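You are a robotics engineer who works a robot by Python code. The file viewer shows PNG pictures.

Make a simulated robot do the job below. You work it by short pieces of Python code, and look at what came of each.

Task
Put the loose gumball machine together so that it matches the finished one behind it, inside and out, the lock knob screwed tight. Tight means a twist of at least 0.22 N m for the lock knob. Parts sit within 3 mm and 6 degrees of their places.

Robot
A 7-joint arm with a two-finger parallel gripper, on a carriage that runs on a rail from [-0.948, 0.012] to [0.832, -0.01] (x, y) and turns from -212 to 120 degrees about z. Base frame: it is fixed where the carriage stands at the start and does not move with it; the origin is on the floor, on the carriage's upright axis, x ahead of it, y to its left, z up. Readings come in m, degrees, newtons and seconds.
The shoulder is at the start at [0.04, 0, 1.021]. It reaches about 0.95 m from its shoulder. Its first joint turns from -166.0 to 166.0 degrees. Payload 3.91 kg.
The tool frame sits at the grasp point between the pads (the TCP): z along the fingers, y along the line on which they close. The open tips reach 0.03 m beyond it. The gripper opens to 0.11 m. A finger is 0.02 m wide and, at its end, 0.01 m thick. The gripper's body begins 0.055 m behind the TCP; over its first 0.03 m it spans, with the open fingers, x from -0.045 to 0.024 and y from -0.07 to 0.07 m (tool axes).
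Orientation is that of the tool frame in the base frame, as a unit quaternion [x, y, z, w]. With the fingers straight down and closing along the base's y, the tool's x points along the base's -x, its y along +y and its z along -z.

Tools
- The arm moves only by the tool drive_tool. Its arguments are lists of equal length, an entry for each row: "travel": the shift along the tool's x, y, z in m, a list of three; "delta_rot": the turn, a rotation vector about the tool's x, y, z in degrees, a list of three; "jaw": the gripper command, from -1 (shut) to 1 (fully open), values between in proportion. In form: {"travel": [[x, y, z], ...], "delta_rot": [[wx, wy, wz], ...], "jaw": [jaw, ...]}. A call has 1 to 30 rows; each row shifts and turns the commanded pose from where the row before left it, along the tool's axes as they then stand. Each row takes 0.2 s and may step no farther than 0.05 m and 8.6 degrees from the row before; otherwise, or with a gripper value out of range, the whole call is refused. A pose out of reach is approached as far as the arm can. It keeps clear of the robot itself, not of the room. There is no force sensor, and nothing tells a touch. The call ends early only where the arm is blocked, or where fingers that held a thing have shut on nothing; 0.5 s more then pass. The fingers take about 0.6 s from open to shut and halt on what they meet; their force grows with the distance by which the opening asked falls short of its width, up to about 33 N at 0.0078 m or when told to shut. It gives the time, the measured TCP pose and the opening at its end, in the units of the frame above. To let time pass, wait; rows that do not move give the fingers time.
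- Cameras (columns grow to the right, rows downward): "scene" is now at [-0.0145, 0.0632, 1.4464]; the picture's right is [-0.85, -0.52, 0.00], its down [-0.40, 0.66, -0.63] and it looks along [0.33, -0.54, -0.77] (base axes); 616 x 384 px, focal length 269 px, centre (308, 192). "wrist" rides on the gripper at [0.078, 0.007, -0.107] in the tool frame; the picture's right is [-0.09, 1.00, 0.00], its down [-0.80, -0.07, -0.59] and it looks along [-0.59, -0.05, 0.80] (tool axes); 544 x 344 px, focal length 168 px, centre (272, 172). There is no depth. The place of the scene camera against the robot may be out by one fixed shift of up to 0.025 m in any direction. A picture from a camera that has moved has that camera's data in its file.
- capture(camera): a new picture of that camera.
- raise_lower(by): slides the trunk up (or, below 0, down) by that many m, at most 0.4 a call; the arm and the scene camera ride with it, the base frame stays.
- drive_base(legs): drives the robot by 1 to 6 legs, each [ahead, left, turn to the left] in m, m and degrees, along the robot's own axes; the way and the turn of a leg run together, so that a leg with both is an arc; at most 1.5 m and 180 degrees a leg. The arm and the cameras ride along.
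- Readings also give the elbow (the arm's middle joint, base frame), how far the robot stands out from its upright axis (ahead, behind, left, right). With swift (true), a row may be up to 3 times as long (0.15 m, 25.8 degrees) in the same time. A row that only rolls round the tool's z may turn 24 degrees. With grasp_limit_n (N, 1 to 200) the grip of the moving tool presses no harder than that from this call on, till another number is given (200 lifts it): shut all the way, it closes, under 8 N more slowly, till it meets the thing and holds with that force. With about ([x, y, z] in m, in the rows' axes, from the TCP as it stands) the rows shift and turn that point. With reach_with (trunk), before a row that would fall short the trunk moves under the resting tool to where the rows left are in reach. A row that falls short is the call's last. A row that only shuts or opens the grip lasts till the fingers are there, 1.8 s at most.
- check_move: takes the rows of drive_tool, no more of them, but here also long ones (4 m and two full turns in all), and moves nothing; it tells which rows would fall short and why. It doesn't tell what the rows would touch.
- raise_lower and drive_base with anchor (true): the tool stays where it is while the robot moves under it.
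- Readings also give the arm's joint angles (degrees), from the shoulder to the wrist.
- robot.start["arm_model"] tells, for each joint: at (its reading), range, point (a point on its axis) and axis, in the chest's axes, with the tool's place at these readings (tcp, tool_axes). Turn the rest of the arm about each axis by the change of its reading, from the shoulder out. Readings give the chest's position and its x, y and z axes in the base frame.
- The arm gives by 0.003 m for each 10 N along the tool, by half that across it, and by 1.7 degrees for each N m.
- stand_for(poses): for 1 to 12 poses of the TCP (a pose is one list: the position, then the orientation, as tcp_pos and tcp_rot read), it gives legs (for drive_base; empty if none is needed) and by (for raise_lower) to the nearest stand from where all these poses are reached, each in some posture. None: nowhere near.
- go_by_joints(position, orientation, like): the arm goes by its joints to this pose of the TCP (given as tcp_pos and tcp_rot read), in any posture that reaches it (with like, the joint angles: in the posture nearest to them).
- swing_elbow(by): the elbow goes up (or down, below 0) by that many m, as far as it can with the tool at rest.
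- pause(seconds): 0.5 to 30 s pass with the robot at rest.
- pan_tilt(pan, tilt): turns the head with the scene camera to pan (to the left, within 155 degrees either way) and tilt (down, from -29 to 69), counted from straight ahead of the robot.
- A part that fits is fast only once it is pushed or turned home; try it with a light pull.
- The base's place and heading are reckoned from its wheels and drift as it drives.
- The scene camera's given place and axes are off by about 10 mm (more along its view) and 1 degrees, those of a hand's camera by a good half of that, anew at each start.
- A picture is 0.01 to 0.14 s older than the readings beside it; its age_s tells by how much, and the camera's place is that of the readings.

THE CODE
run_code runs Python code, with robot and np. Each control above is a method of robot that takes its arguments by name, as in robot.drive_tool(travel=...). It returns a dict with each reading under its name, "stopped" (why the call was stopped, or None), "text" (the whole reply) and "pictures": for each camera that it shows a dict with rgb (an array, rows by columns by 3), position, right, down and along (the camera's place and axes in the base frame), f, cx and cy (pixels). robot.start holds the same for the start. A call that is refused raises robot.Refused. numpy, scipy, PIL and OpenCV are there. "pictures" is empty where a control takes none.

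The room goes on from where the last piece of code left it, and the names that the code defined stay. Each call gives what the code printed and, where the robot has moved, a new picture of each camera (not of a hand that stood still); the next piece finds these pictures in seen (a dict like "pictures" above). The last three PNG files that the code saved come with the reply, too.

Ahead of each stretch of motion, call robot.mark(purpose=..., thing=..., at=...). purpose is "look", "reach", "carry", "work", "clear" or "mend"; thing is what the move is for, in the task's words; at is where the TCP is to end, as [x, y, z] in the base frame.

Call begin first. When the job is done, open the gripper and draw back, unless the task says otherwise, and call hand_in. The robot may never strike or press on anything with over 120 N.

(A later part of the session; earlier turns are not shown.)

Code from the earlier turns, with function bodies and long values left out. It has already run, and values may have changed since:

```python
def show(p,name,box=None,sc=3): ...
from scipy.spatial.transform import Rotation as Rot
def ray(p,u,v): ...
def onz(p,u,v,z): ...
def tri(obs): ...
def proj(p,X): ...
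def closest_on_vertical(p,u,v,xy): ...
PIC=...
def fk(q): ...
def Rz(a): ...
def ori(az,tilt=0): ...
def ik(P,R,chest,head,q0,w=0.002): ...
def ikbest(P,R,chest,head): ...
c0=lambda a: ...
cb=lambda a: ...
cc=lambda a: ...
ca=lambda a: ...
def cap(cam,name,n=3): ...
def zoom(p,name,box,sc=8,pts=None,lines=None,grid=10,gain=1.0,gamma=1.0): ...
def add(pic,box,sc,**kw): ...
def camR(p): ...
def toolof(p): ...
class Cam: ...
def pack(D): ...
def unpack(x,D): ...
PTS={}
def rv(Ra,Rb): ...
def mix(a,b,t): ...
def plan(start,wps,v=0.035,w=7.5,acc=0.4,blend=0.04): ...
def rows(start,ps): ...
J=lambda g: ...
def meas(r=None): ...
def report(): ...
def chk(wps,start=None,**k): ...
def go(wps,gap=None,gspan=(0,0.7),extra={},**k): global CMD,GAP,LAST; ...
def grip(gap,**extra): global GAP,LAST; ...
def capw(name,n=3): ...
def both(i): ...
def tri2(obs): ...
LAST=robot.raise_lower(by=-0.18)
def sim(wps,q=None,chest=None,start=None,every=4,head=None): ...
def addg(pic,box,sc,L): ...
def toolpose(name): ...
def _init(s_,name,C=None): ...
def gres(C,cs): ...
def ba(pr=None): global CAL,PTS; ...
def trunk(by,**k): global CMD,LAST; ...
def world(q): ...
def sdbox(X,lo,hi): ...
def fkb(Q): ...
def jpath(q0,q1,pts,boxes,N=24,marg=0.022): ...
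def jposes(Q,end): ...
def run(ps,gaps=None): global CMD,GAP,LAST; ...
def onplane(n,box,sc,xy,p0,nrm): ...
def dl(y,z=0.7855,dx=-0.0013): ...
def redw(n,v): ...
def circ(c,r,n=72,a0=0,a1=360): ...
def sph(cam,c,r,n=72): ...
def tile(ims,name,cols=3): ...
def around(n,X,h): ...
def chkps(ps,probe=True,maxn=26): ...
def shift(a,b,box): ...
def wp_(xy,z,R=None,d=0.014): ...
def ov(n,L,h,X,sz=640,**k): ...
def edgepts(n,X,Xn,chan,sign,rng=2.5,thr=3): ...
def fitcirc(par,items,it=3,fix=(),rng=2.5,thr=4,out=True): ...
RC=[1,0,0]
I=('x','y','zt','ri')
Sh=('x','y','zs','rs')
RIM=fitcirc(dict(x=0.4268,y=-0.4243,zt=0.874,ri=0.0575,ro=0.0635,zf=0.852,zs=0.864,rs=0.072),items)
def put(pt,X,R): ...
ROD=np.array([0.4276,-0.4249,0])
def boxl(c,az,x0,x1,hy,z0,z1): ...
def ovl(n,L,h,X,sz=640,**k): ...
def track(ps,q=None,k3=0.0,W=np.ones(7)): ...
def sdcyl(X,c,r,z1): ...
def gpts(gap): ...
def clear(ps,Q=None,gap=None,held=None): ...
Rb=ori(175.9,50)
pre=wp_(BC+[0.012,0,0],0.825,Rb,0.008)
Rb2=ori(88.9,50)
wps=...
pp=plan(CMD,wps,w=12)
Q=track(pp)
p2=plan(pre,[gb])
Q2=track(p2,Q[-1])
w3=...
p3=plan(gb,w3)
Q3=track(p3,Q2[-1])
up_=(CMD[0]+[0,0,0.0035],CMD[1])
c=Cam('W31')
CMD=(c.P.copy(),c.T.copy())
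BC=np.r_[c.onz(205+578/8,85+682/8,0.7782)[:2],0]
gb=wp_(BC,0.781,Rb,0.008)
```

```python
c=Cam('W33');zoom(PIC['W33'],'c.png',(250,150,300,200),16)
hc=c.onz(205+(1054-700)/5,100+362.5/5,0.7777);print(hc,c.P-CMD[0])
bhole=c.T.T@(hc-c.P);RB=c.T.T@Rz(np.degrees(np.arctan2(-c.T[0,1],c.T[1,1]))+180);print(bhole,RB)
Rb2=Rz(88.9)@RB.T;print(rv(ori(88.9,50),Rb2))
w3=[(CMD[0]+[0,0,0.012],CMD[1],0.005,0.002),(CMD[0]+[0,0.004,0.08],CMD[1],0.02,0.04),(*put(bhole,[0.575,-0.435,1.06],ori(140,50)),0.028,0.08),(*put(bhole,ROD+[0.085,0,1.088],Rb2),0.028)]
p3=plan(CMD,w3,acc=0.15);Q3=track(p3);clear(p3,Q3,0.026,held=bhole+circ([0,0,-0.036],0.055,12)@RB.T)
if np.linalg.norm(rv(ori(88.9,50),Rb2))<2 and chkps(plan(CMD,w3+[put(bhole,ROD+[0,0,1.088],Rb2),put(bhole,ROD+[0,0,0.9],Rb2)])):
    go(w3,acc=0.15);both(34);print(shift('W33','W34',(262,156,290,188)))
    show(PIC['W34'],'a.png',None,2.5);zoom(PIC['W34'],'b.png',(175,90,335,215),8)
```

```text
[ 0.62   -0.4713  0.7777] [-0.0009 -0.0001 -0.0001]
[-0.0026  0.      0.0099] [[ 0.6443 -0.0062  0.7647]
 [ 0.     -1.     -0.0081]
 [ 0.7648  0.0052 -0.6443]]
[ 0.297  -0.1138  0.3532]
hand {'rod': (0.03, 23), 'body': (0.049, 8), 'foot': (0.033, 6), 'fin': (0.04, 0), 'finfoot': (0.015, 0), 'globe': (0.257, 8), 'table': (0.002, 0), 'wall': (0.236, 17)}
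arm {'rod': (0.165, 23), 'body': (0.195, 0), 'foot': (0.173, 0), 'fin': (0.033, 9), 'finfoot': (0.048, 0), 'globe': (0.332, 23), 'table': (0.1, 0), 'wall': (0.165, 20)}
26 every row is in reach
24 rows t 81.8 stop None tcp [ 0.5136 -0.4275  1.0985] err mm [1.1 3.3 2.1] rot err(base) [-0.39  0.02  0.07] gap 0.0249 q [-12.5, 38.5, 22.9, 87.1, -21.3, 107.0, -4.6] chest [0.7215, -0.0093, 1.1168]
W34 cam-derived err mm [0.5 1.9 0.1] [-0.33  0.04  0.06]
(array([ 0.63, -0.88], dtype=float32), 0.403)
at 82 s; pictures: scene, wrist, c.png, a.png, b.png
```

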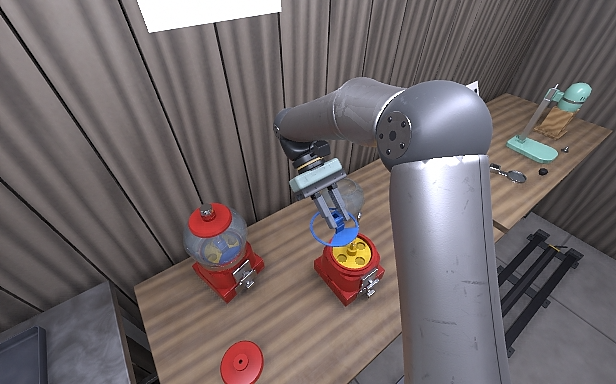

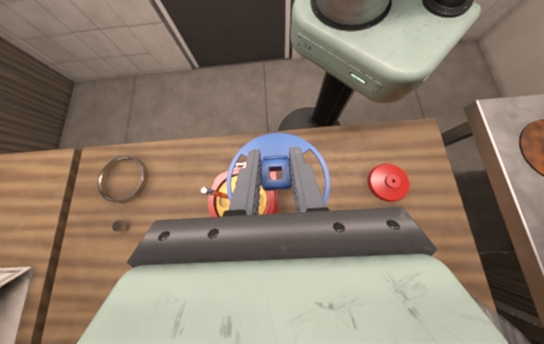

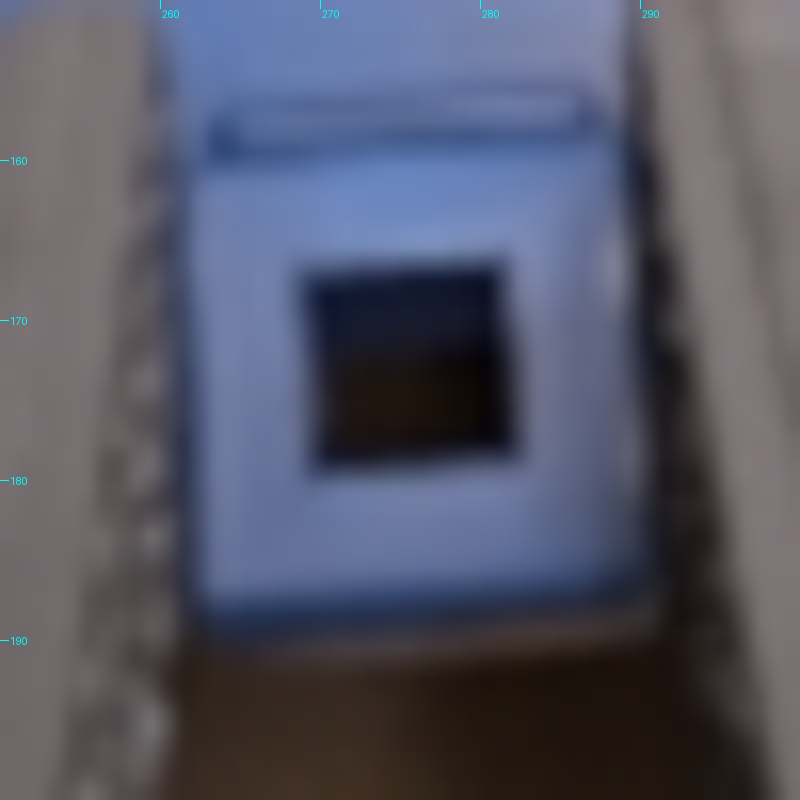

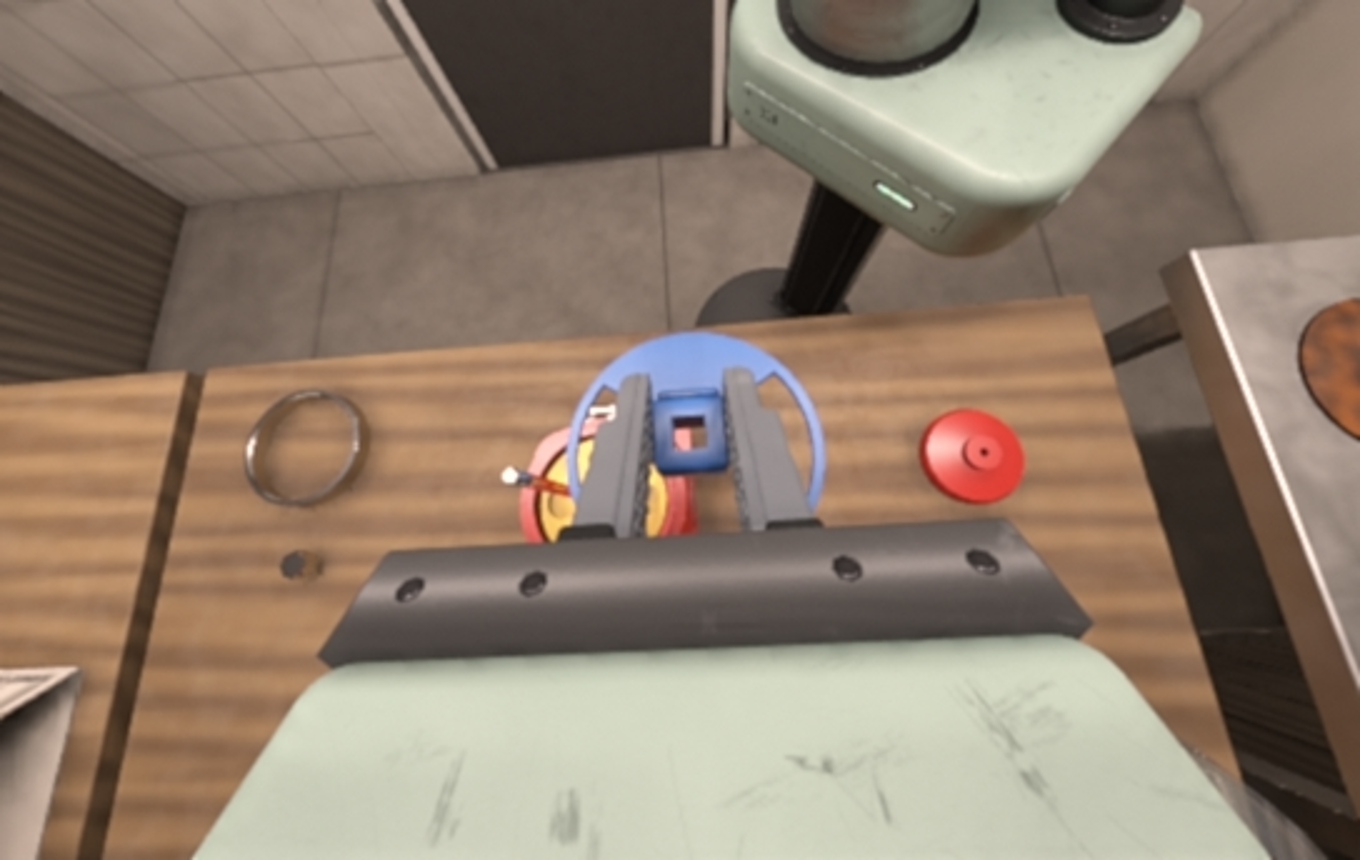

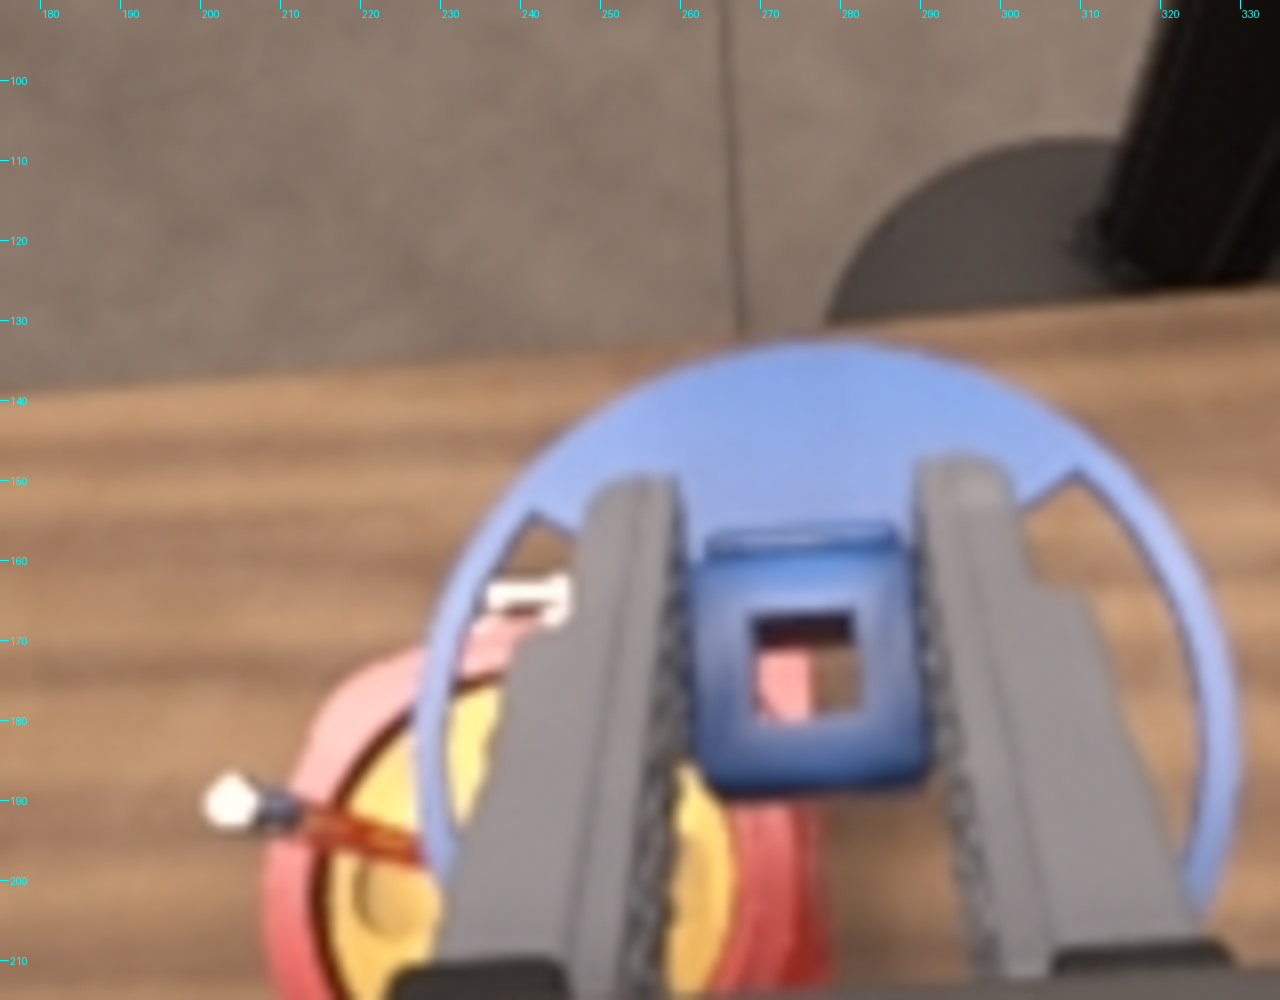

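```python
c=Cam('W33');bhole=c.T.T@(c.onz(275.7,173.0,0.7777)-c.P);print(bhole)
add('W34',(175,90),8,rodtop=(230,801));add('W34',(0,0),2.5,lidhole=(983,452),knobtop=(292,566))
ba(['W','nW34','rodtop','lidhole','knobtop'])
c=Cam('W34');tip=c.onz(175+230/8,90+801/8,1.039);print(tip,c.P)
CMD=(c.P+(ROD-tip)*[1,1,0],Rot.from_rotvec([-0.38,0.05,0],degrees=True).as_matrix()@CMD[1])
wps=[(*put(bhole,ROD+[0,0,1.087],Rb2),0.02,0.008),(*put(bhole,ROD+[0,0,1.0585],Rb2),0.008)]
go(wps,acc=0.15);both(35)
c=Cam('W35');print(c.P+c.T@bhole)
zoom(PIC['W35'],'a.png',(250,150,300,200),16,pts=[c.proj(c.P+c.T@bhole),c.proj(np.r_[(c.P+c.T@bhole)[:2],1.039])]);zoom(PIC['S35'],'b.png',(290,135,420,285),6)
```

```text
[-0.0029 -0.0001  0.0095]
W [-0.0041 -0.004  -0.0004  0.005   0.006  -0.0077 -0.0018 -0.0003 -0.1119 -0.2033] [0.0002 0.0003 0.0006 0.0017 0.001  0.001  0.0018 0.0009 0.2275 0.295 ]
nW34 [ 0.0002 -0.0002  0.     -0.0004 -0.0002  0.0002] [0.0004 0.0004 0.0004 0.0011 0.0011 0.001 ]
knobtop [ 0.0455 -0.4636  0.7641] [0.0008 0.0006 0.0007]
lidhole [ 0.8159 -0.3971  0.7674] [0.0007 0.0006 0.001 ]
rodtop [ 0.4275 -0.4252  1.0394] [0.0003 0.0003 0.0005]
rms 0.29220540105016624 [(('S0', 'f1b'), array([-0.7,  0.8])), (('S0', 'tab3'), array([ 1.8, -0.5])), (('W0', 'bluetop'), array([-0.9,  0.6])), (('S2', 'rodtop'), array([ 0.1, -1.3])), (('S2', 'tab2'), array([-1.2, -0.4])), (('W3', 'c3t'), array([-1. , -1.3]))]
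[ 0.427  -0.4249  1.039 ] [ 0.5136 -0.4284  1.0975]
11 rows t 84.2 stop None tcp [ 0.426  -0.4297  1.0667] err mm [-1.6  0.6 -0.2] rot err(base) [-0.02  0.16  0.14] gap 0.0249 q [-7.5, 45.5, 20.8, 79.4, -28.6, 106.9, -11.6] chest [0.7215, -0.0093, 1.1169]
W35 cam-derived err mm [-0.2  0.2 -0.7] [-0.05  0.18  0.04]
[ 0.4269 -0.4246  1.0582]
at 84 s; pictures: scene, wrist, a.png, b.png
```

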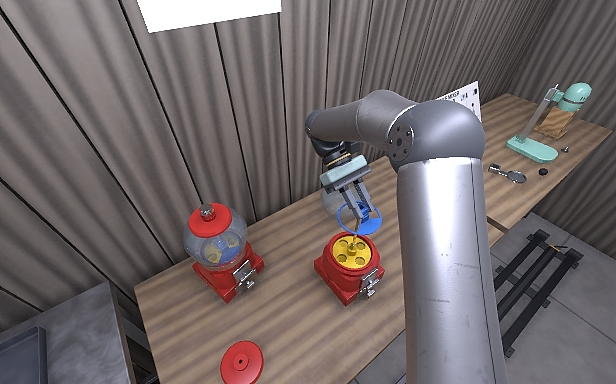

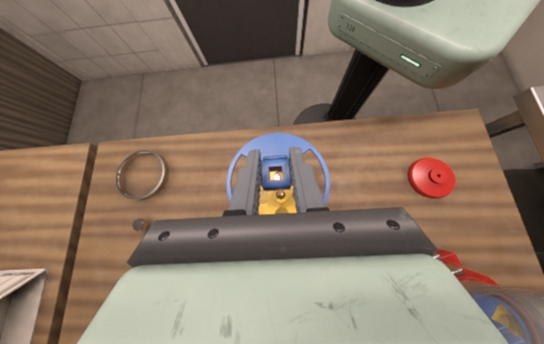

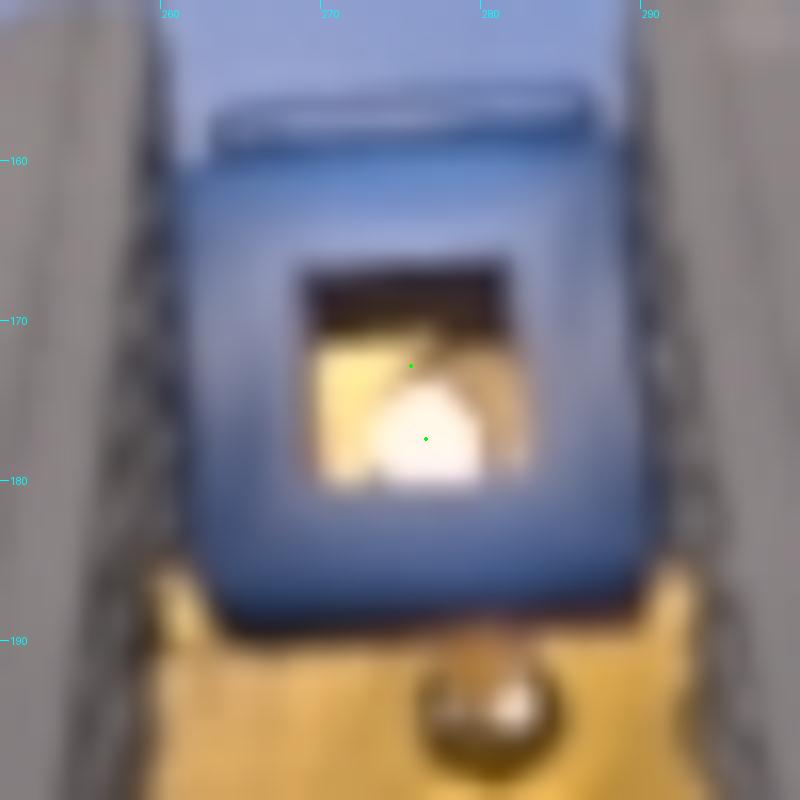

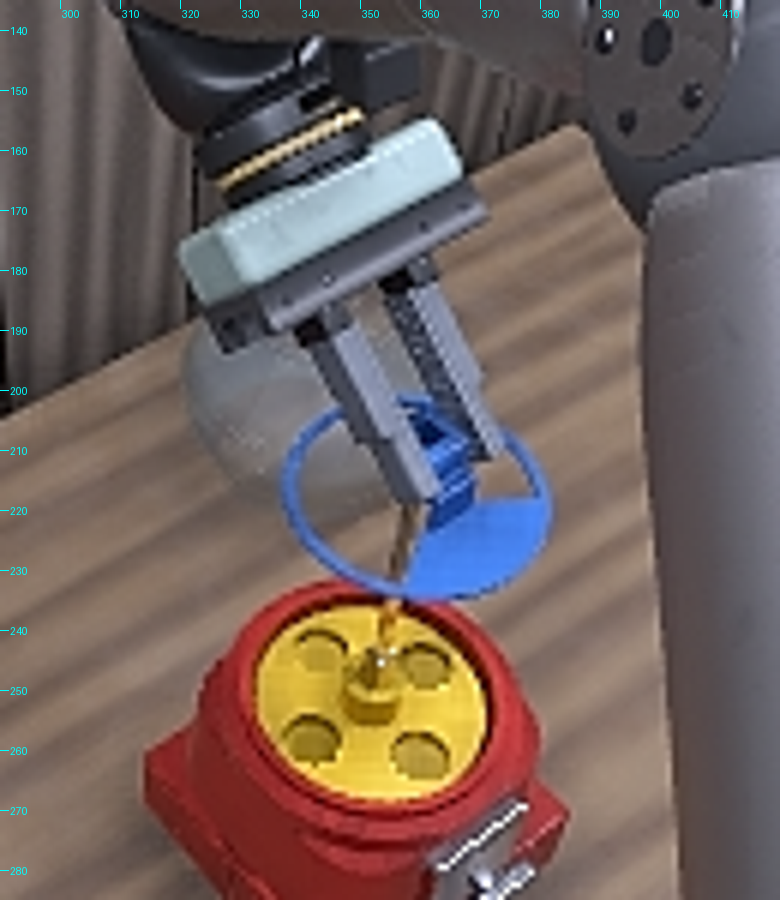

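```python
go([(*put(bhole,ROD+[0,0,1.048],Rb2),0.005,0.002),(*put(bhole,ROD+[0,0,0.9245],Rb2),0.014)],acc=0.15);both(36)
c=Cam('W36');print(c.P+c.T@bhole)
items=[('W36',I,(75,170),RC,-1),('W36',I,(190,285),RC,-1)]
r36=fitcirc(RIM,items,fix=('zt','ri','ro','zf','zs','rs'))
hp=c.P+c.T@bhole
zoom(PIC['W36'],'a.png',(205,100,345,220),8,pts=c.proj([hp+[0,0,z] for z in np.arange(0,0.11,0.01)]));zoom(PIC['W36'],'b.png',(225,20,325,200),6,pts=c.proj([hp+[0,0,z] for z in np.arange(0,0.11,0.01)]+[np.r_[hp[:2],1.0394]]))
```

```text
14 rows t 87.3 stop None tcp [ 0.4262 -0.4299  0.9316] err mm [-1.4  0.4 -1.3] rot err(base) [ 0.05  0.16 -0.04] gap 0.0249 q [-8.2, 57.8, 19.5, 80.2, -31.1, 95.3, -6.6] chest [0.7216, -0.0093, 1.1168]
W36 cam-derived err mm [-2.  -0.8 -2.6] [-0.04  0.26  0.17]
[ 0.4258 -0.4251  0.9226]
{'x': 0.4257, 'y': -0.4222, 'zt': 0.8721, 'ri': 0.0582, 'ro': 0.0623, 'zf': 0.8521, 'zs': 0.8651, 'rs': 0.0723}
[('W36', 23, 0.18), ('W36', 11, 0.55)]
at 87 s; pictures: scene, wrist, a.png, b.png
```

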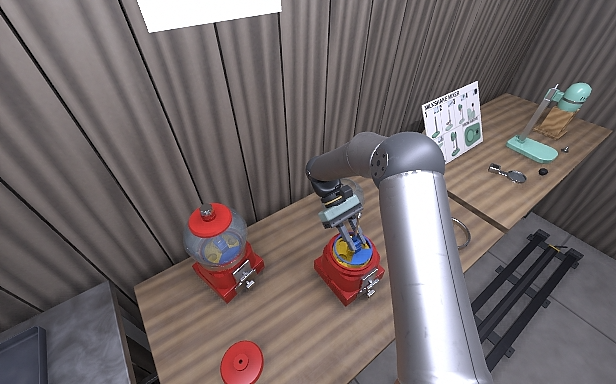

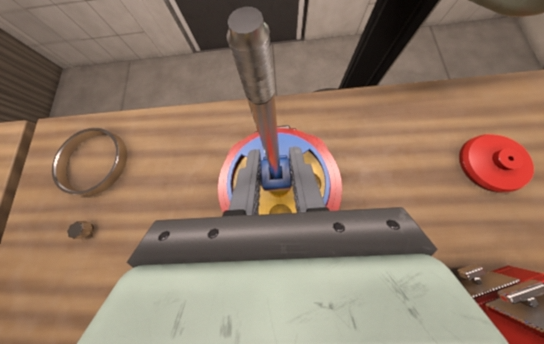

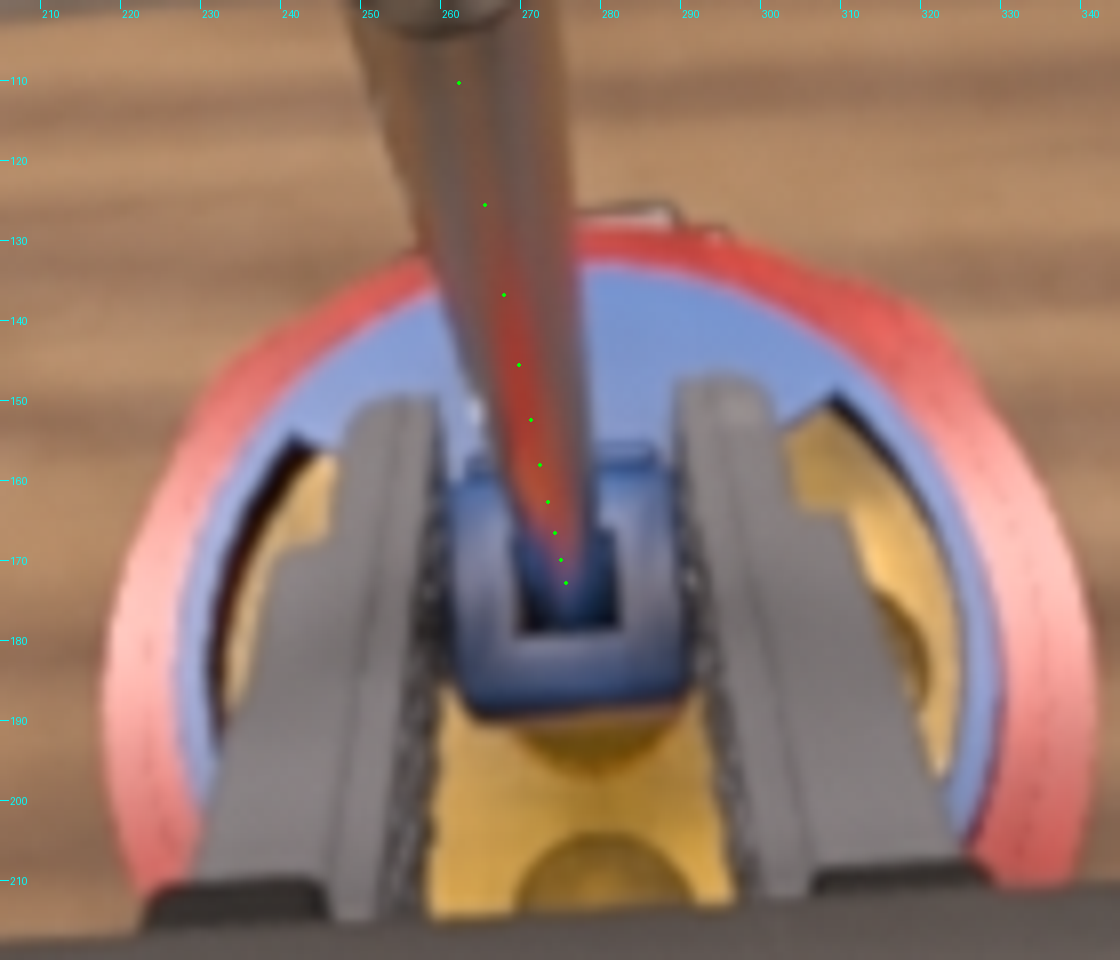

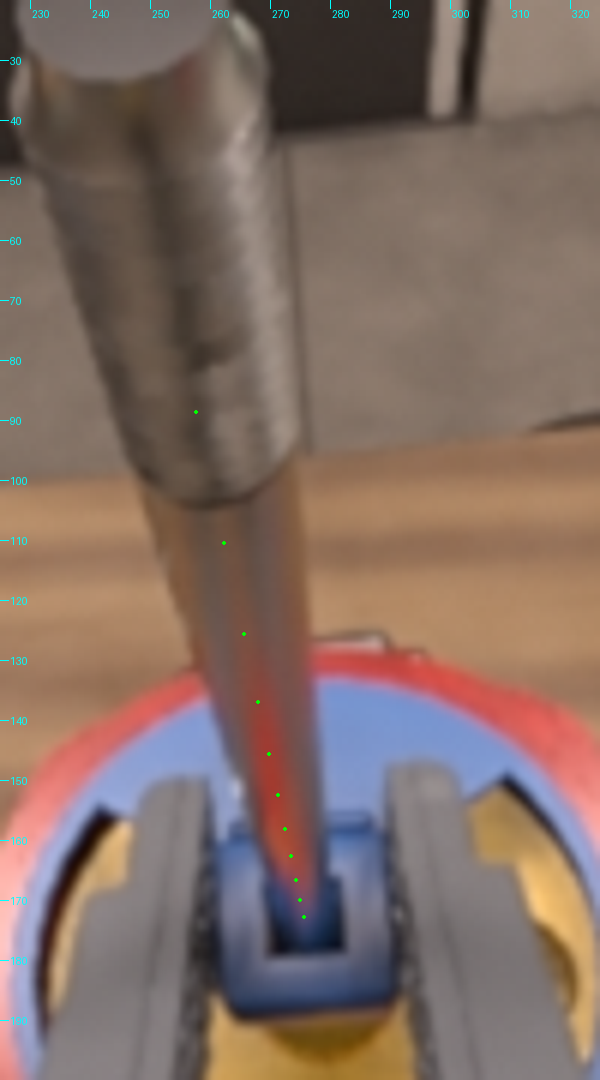

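```python
RG_=[1,-1,0]
r36=fitcirc(RIM,[('W36',Sh,(65,115),RG_,1),('W36',Sh,(145,215),RG_,1),('W36',Sh,(245,295),RG_,1)],fix=('zt','ri','ro','zf','zs'))
r30=fitcirc(RIM,[('W30',Sh,(75,125),RG_,1),('W30',Sh,(175,225),RG_,1),('W30',Sh,(265,295),RG_,1)],fix=('zt','ri','ro','zf','zs'))
def rodfrom(n,box,sc,L,Rr,r=0.004):
    c=Cam(n);A=[]
    for pts in(L,Rr): A.append([np.arctan2(*c.ray(box[0]+x/sc,box[1]+y/sc)[1][[1,0]]) for x,y in pts])
    A=np.array(A);m=A.mean(0);h=np.abs(A[0]-A[1])/2;return c.o[:2]+(r/np.sin(h))[:,None]*np.stack([np.cos(m),np.sin(m)],1)
print(rodfrom('W36',(225,20),6,[(27,150),(78,300),(140,480)],[(271,115),(287,275),(300,462)]))
print(rodfrom('W28',(235,45),12,[(163,370),(252,760)],[(461,345),(485,745)]),Cam('W28').o)
print(c.onz(245.5,20,1.0394),c.o,hp)
zoom(PIC['W36'],'a.png',(205,100,345,220),8,pts=np.vstack([c.proj(circ(ROD+[0,0,RIM['zs']],RIM['rs'])),c.proj(circ(ROD+[0,0,0.8853],0.015,25))]));zoom(PIC['W36'],'b.png',(215,0,285,60),12,pts=c.proj(circ(ROD+[0,0,1.0394],0.0031,25)))
```

```text
{'x': 0.4262, 'y': -0.4255, 'zt': 0.8721, 'ri': 0.0582, 'ro': 0.0623, 'zf': 0.8521, 'zs': 0.8651, 'rs': 0.0735}
[('W36', 12, 0.27), ('W36', 13, 0.18), ('W36', 9, 0.17)]
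{'x': 0.4269, 'y': -0.4251, 'zt': 0.8721, 'ri': 0.0582, 'ro': 0.0623, 'zf': 0.8521, 'zs': 0.8651, 'rs': 0.0727}
[('W30', 12, 0.25), ('W30', 9, 0.11), ('W30', 5, 0.13)]
[[ 0.4263 -0.4252]
 [ 0.4264 -0.4254]
 [ 0.4263 -0.4244]]
[[ 0.4276 -0.4254]
 [ 0.4274 -0.425 ]] [ 0.4094 -0.384   1.0793]
[ 0.4263 -0.4252  1.0394] [ 0.4302 -0.4581  1.0611] [ 0.4258 -0.4251  0.9226]
at 87 s; pictures: a.png, b.png
```

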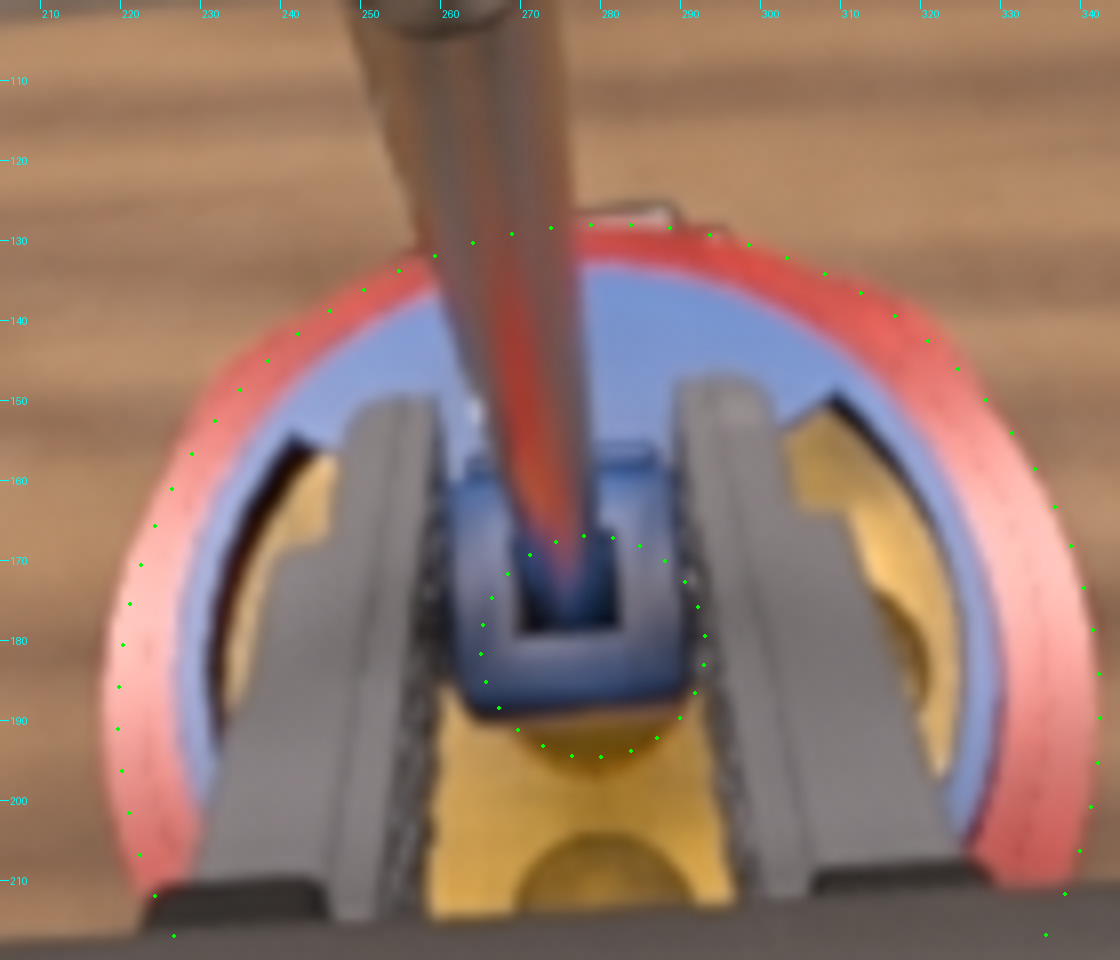

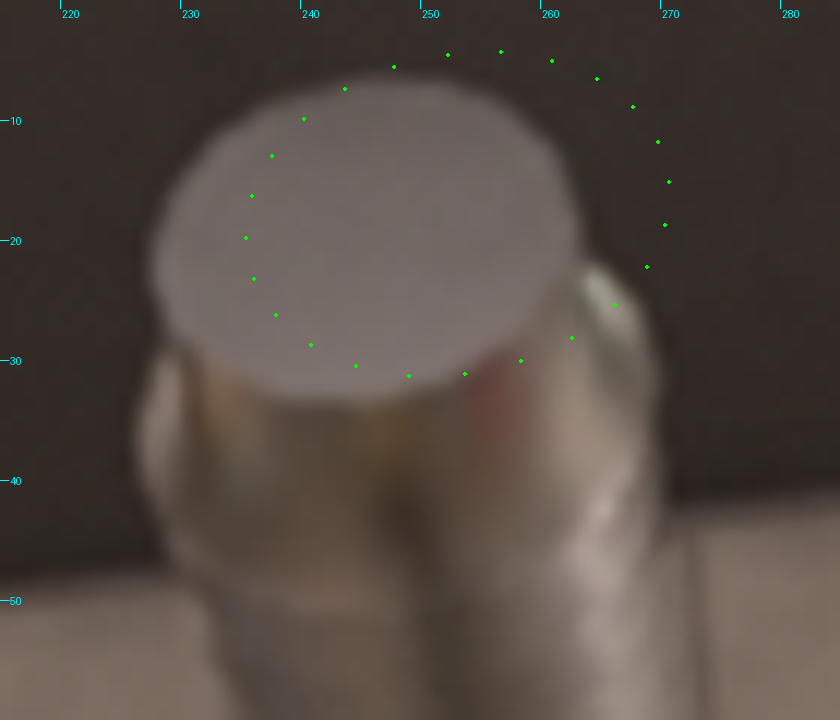

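```python
def rel(d,**k): return go([(CMD[0]+np.array(d),CMD[1])],**k)
def lag(n): 
    P=(toolof(PIC[n])[0]+meas(PIC[n]['rd'])[0])/2;return P-PIC[n]['cmd'][0]
CMD=(CMD[0]+[-0.001,0,-0.0015],CMD[1])
go([(CMD[0]+[0.0005,-0.0002,-0.001],CMD[1],0.003,0.0005),(CMD[0]+[0.0005,-0.0002,-0.007],CMD[1],0.003)],acc=0.15);capw('W37');print(lag('W37'),shift('W36','W37',(262,180,290,189)))
if lag('W37')[2]<0.002:
    robot.mark(purpose='work',thing='blue cover',at=(CMD[0]+[0,0,-0.014]).tolist())
    rel([0,0,-0.017],v=0.004,acc=0.15);both(38);print(lag('W38'),shift('W36','W38',(262,180,290,189)))
    c=Cam('W38');print(c.P+c.T@bhole)
    zoom(PIC['W38'],'a.png',(195,100,355,220),8,pts=np.vstack([c.proj(circ(ROD+[0,0,RIM['zt']],RIM['ri']))]));zoom(PIC['S38'],'b.png',(300,190,410,300),8)
else: zoom(PIC['W37'],'a.png',(195,100,355,220),8)
```

```text
3 rows t 88.1 stop None tcp [ 0.4263 -0.4304  0.9251] err mm [-0.8  0.1  0.7] rot err(base) [0.05 0.24 0.17] gap 0.0249 q [-8.3, 58.4, 19.4, 80.1, -31.2, 94.8, -6.4] chest [0.7215, -0.0093, 1.1168]
W37 cam-derived err mm [-0.7 -1.1  0.3] [-0.15  0.28  0.15]
[-0.0008 -0.0005  0.0005] (array([-0.04,  0.  ], dtype=float32), 0.996)
6 rows t 89.5 stop None tcp [ 0.4262 -0.4305  0.9147] err mm [-0.9  0.   7.3] rot err(base) [0.05 0.09 0.11] gap 0.0249 q [-8.5, 59.9, 19.1, 79.3, -31.4, 94.3, -6.4] chest [0.7232, -0.0065, 1.1166]
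W38 cam-derived err mm [-0.6 -0.2  6.3] [0.05 0.09 0.11]
[-0.0008 -0.0001  0.0068] (array([-0.24,  0.51], dtype=float32), 0.982)
[ 0.4263 -0.4252  0.9058]
at 90 s; pictures: scene, wrist, a.png, b.png
```

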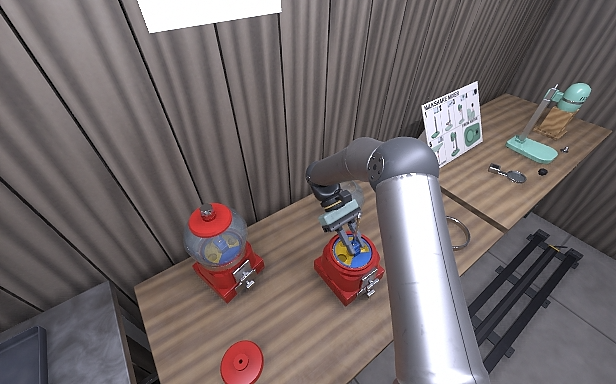

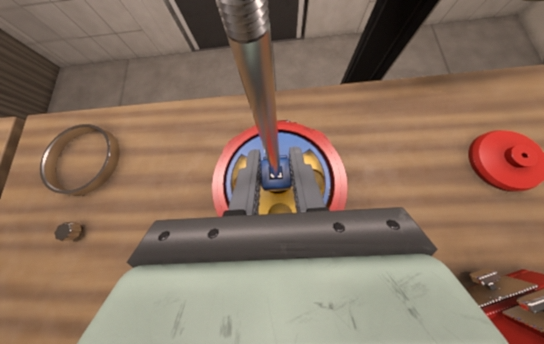

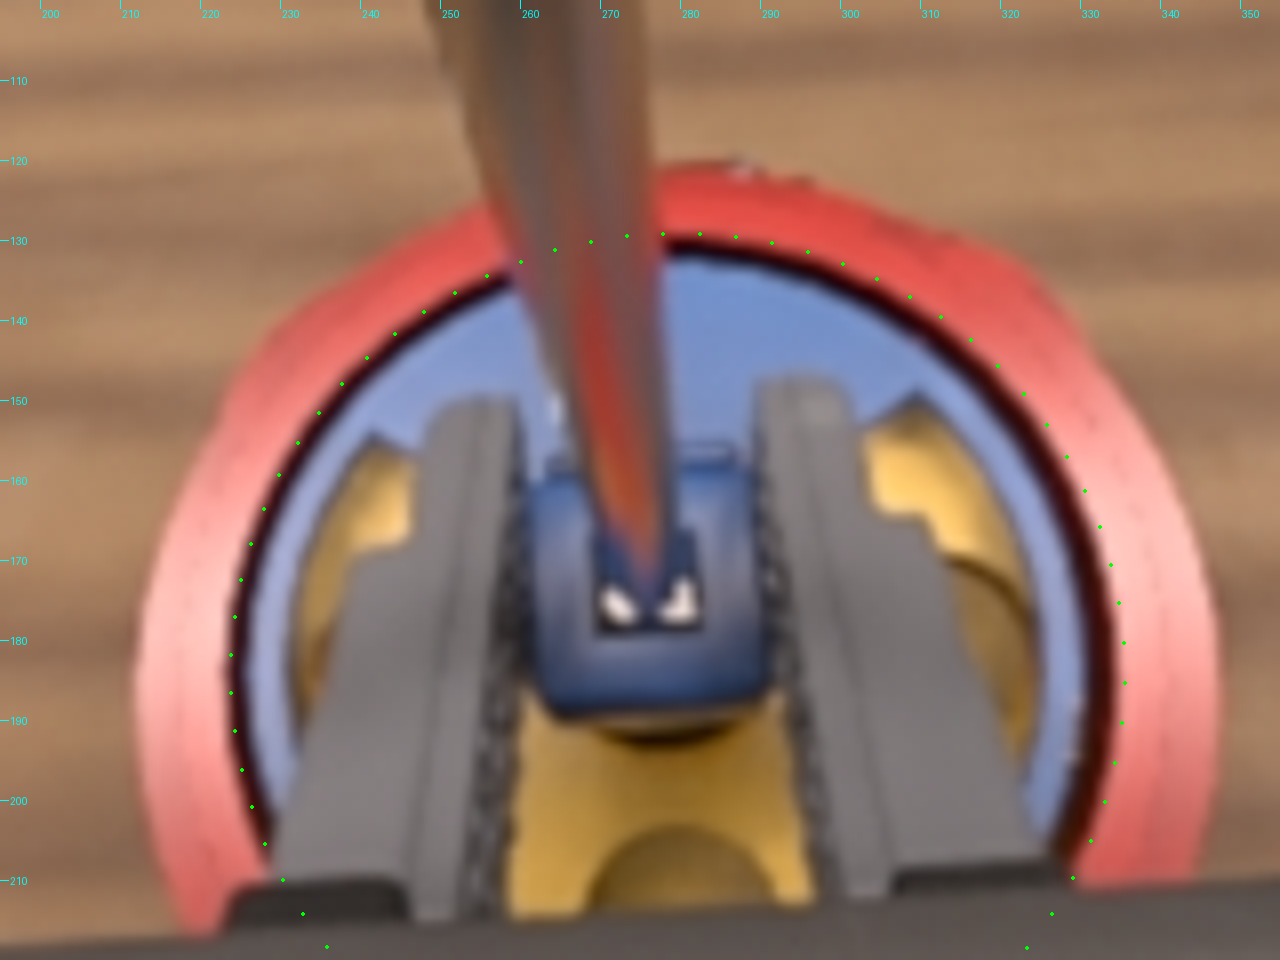

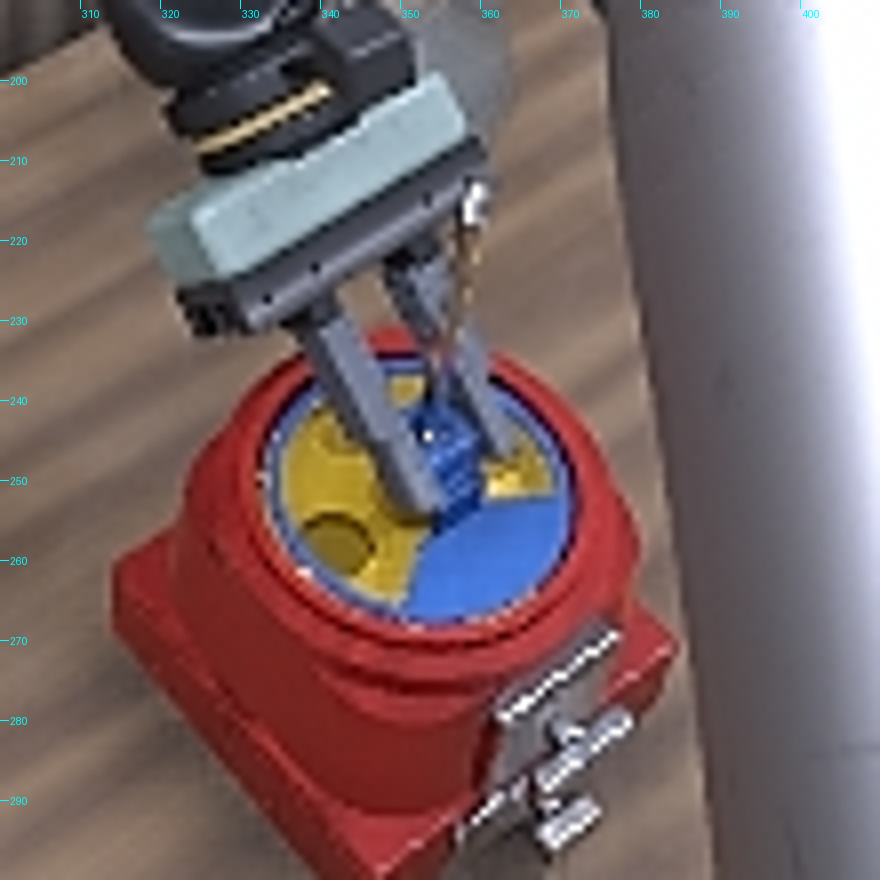

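```python
FA=np.degrees(np.arctan2(*(PTS['f2b']-PTS['f1b'])[[1,0]]))+90;FC=(PTS['f1b']+PTS['f2b'])/2*[1,1,0]-Rz(FA)@[0.0773,0,0];print(FA,FC,PTS['finknob'])
def bluemodel(C,az,zt):
    z0=zt-0.0348;Q=Rz(az);P=lambda r,a,z:C+Q@Rz(a)@[r,0,z]
    return boxl(C,az,-0.013,0.013,0.013,zt,zt)[:1]+[circ(C+[0,0,z0],0.0505,40,az+49,az+311),[P(0.0505,49,z0),P(0.019,49,z0)],[P(0.0505,-49,z0),P(0.019,-49,z0)]]+[circ(P(0.036,a,0.8633),0.0135,20) for a in(90,-90)]
V=[('W2',40),('W26',32),('W27',36),('W28',48),('S1',28),('S2',28)]
tile([ovl(n,[],h,FC+[0,0,0.88],sz=500,grid=0) for n,h in V],'a.png')
tile([ovl(n,bluemodel(FC,FA,0.9058),h,FC+[0,0,0.88],sz=500,grid=0) for n,h in V],'b.png')
BC0=np.r_[PTS['bluetop'][:2],0]
tile([ovl(n,boxl(BC0,175.7,-0.0128,0.0128,0.0128,0.7595,0.7777),h,BC0+[0,0,0.768],gamma=.8) for n,h in[('W6',40),('W7',60),('W15',22),('W5',25)]],'c.png',2)
```

```text
105.22399594034404 [ 0.7264 -0.6591  0.    ] [ 0.7254 -0.6582  1.0449]
at 90 s; pictures: a.png, b.png, c.png
```

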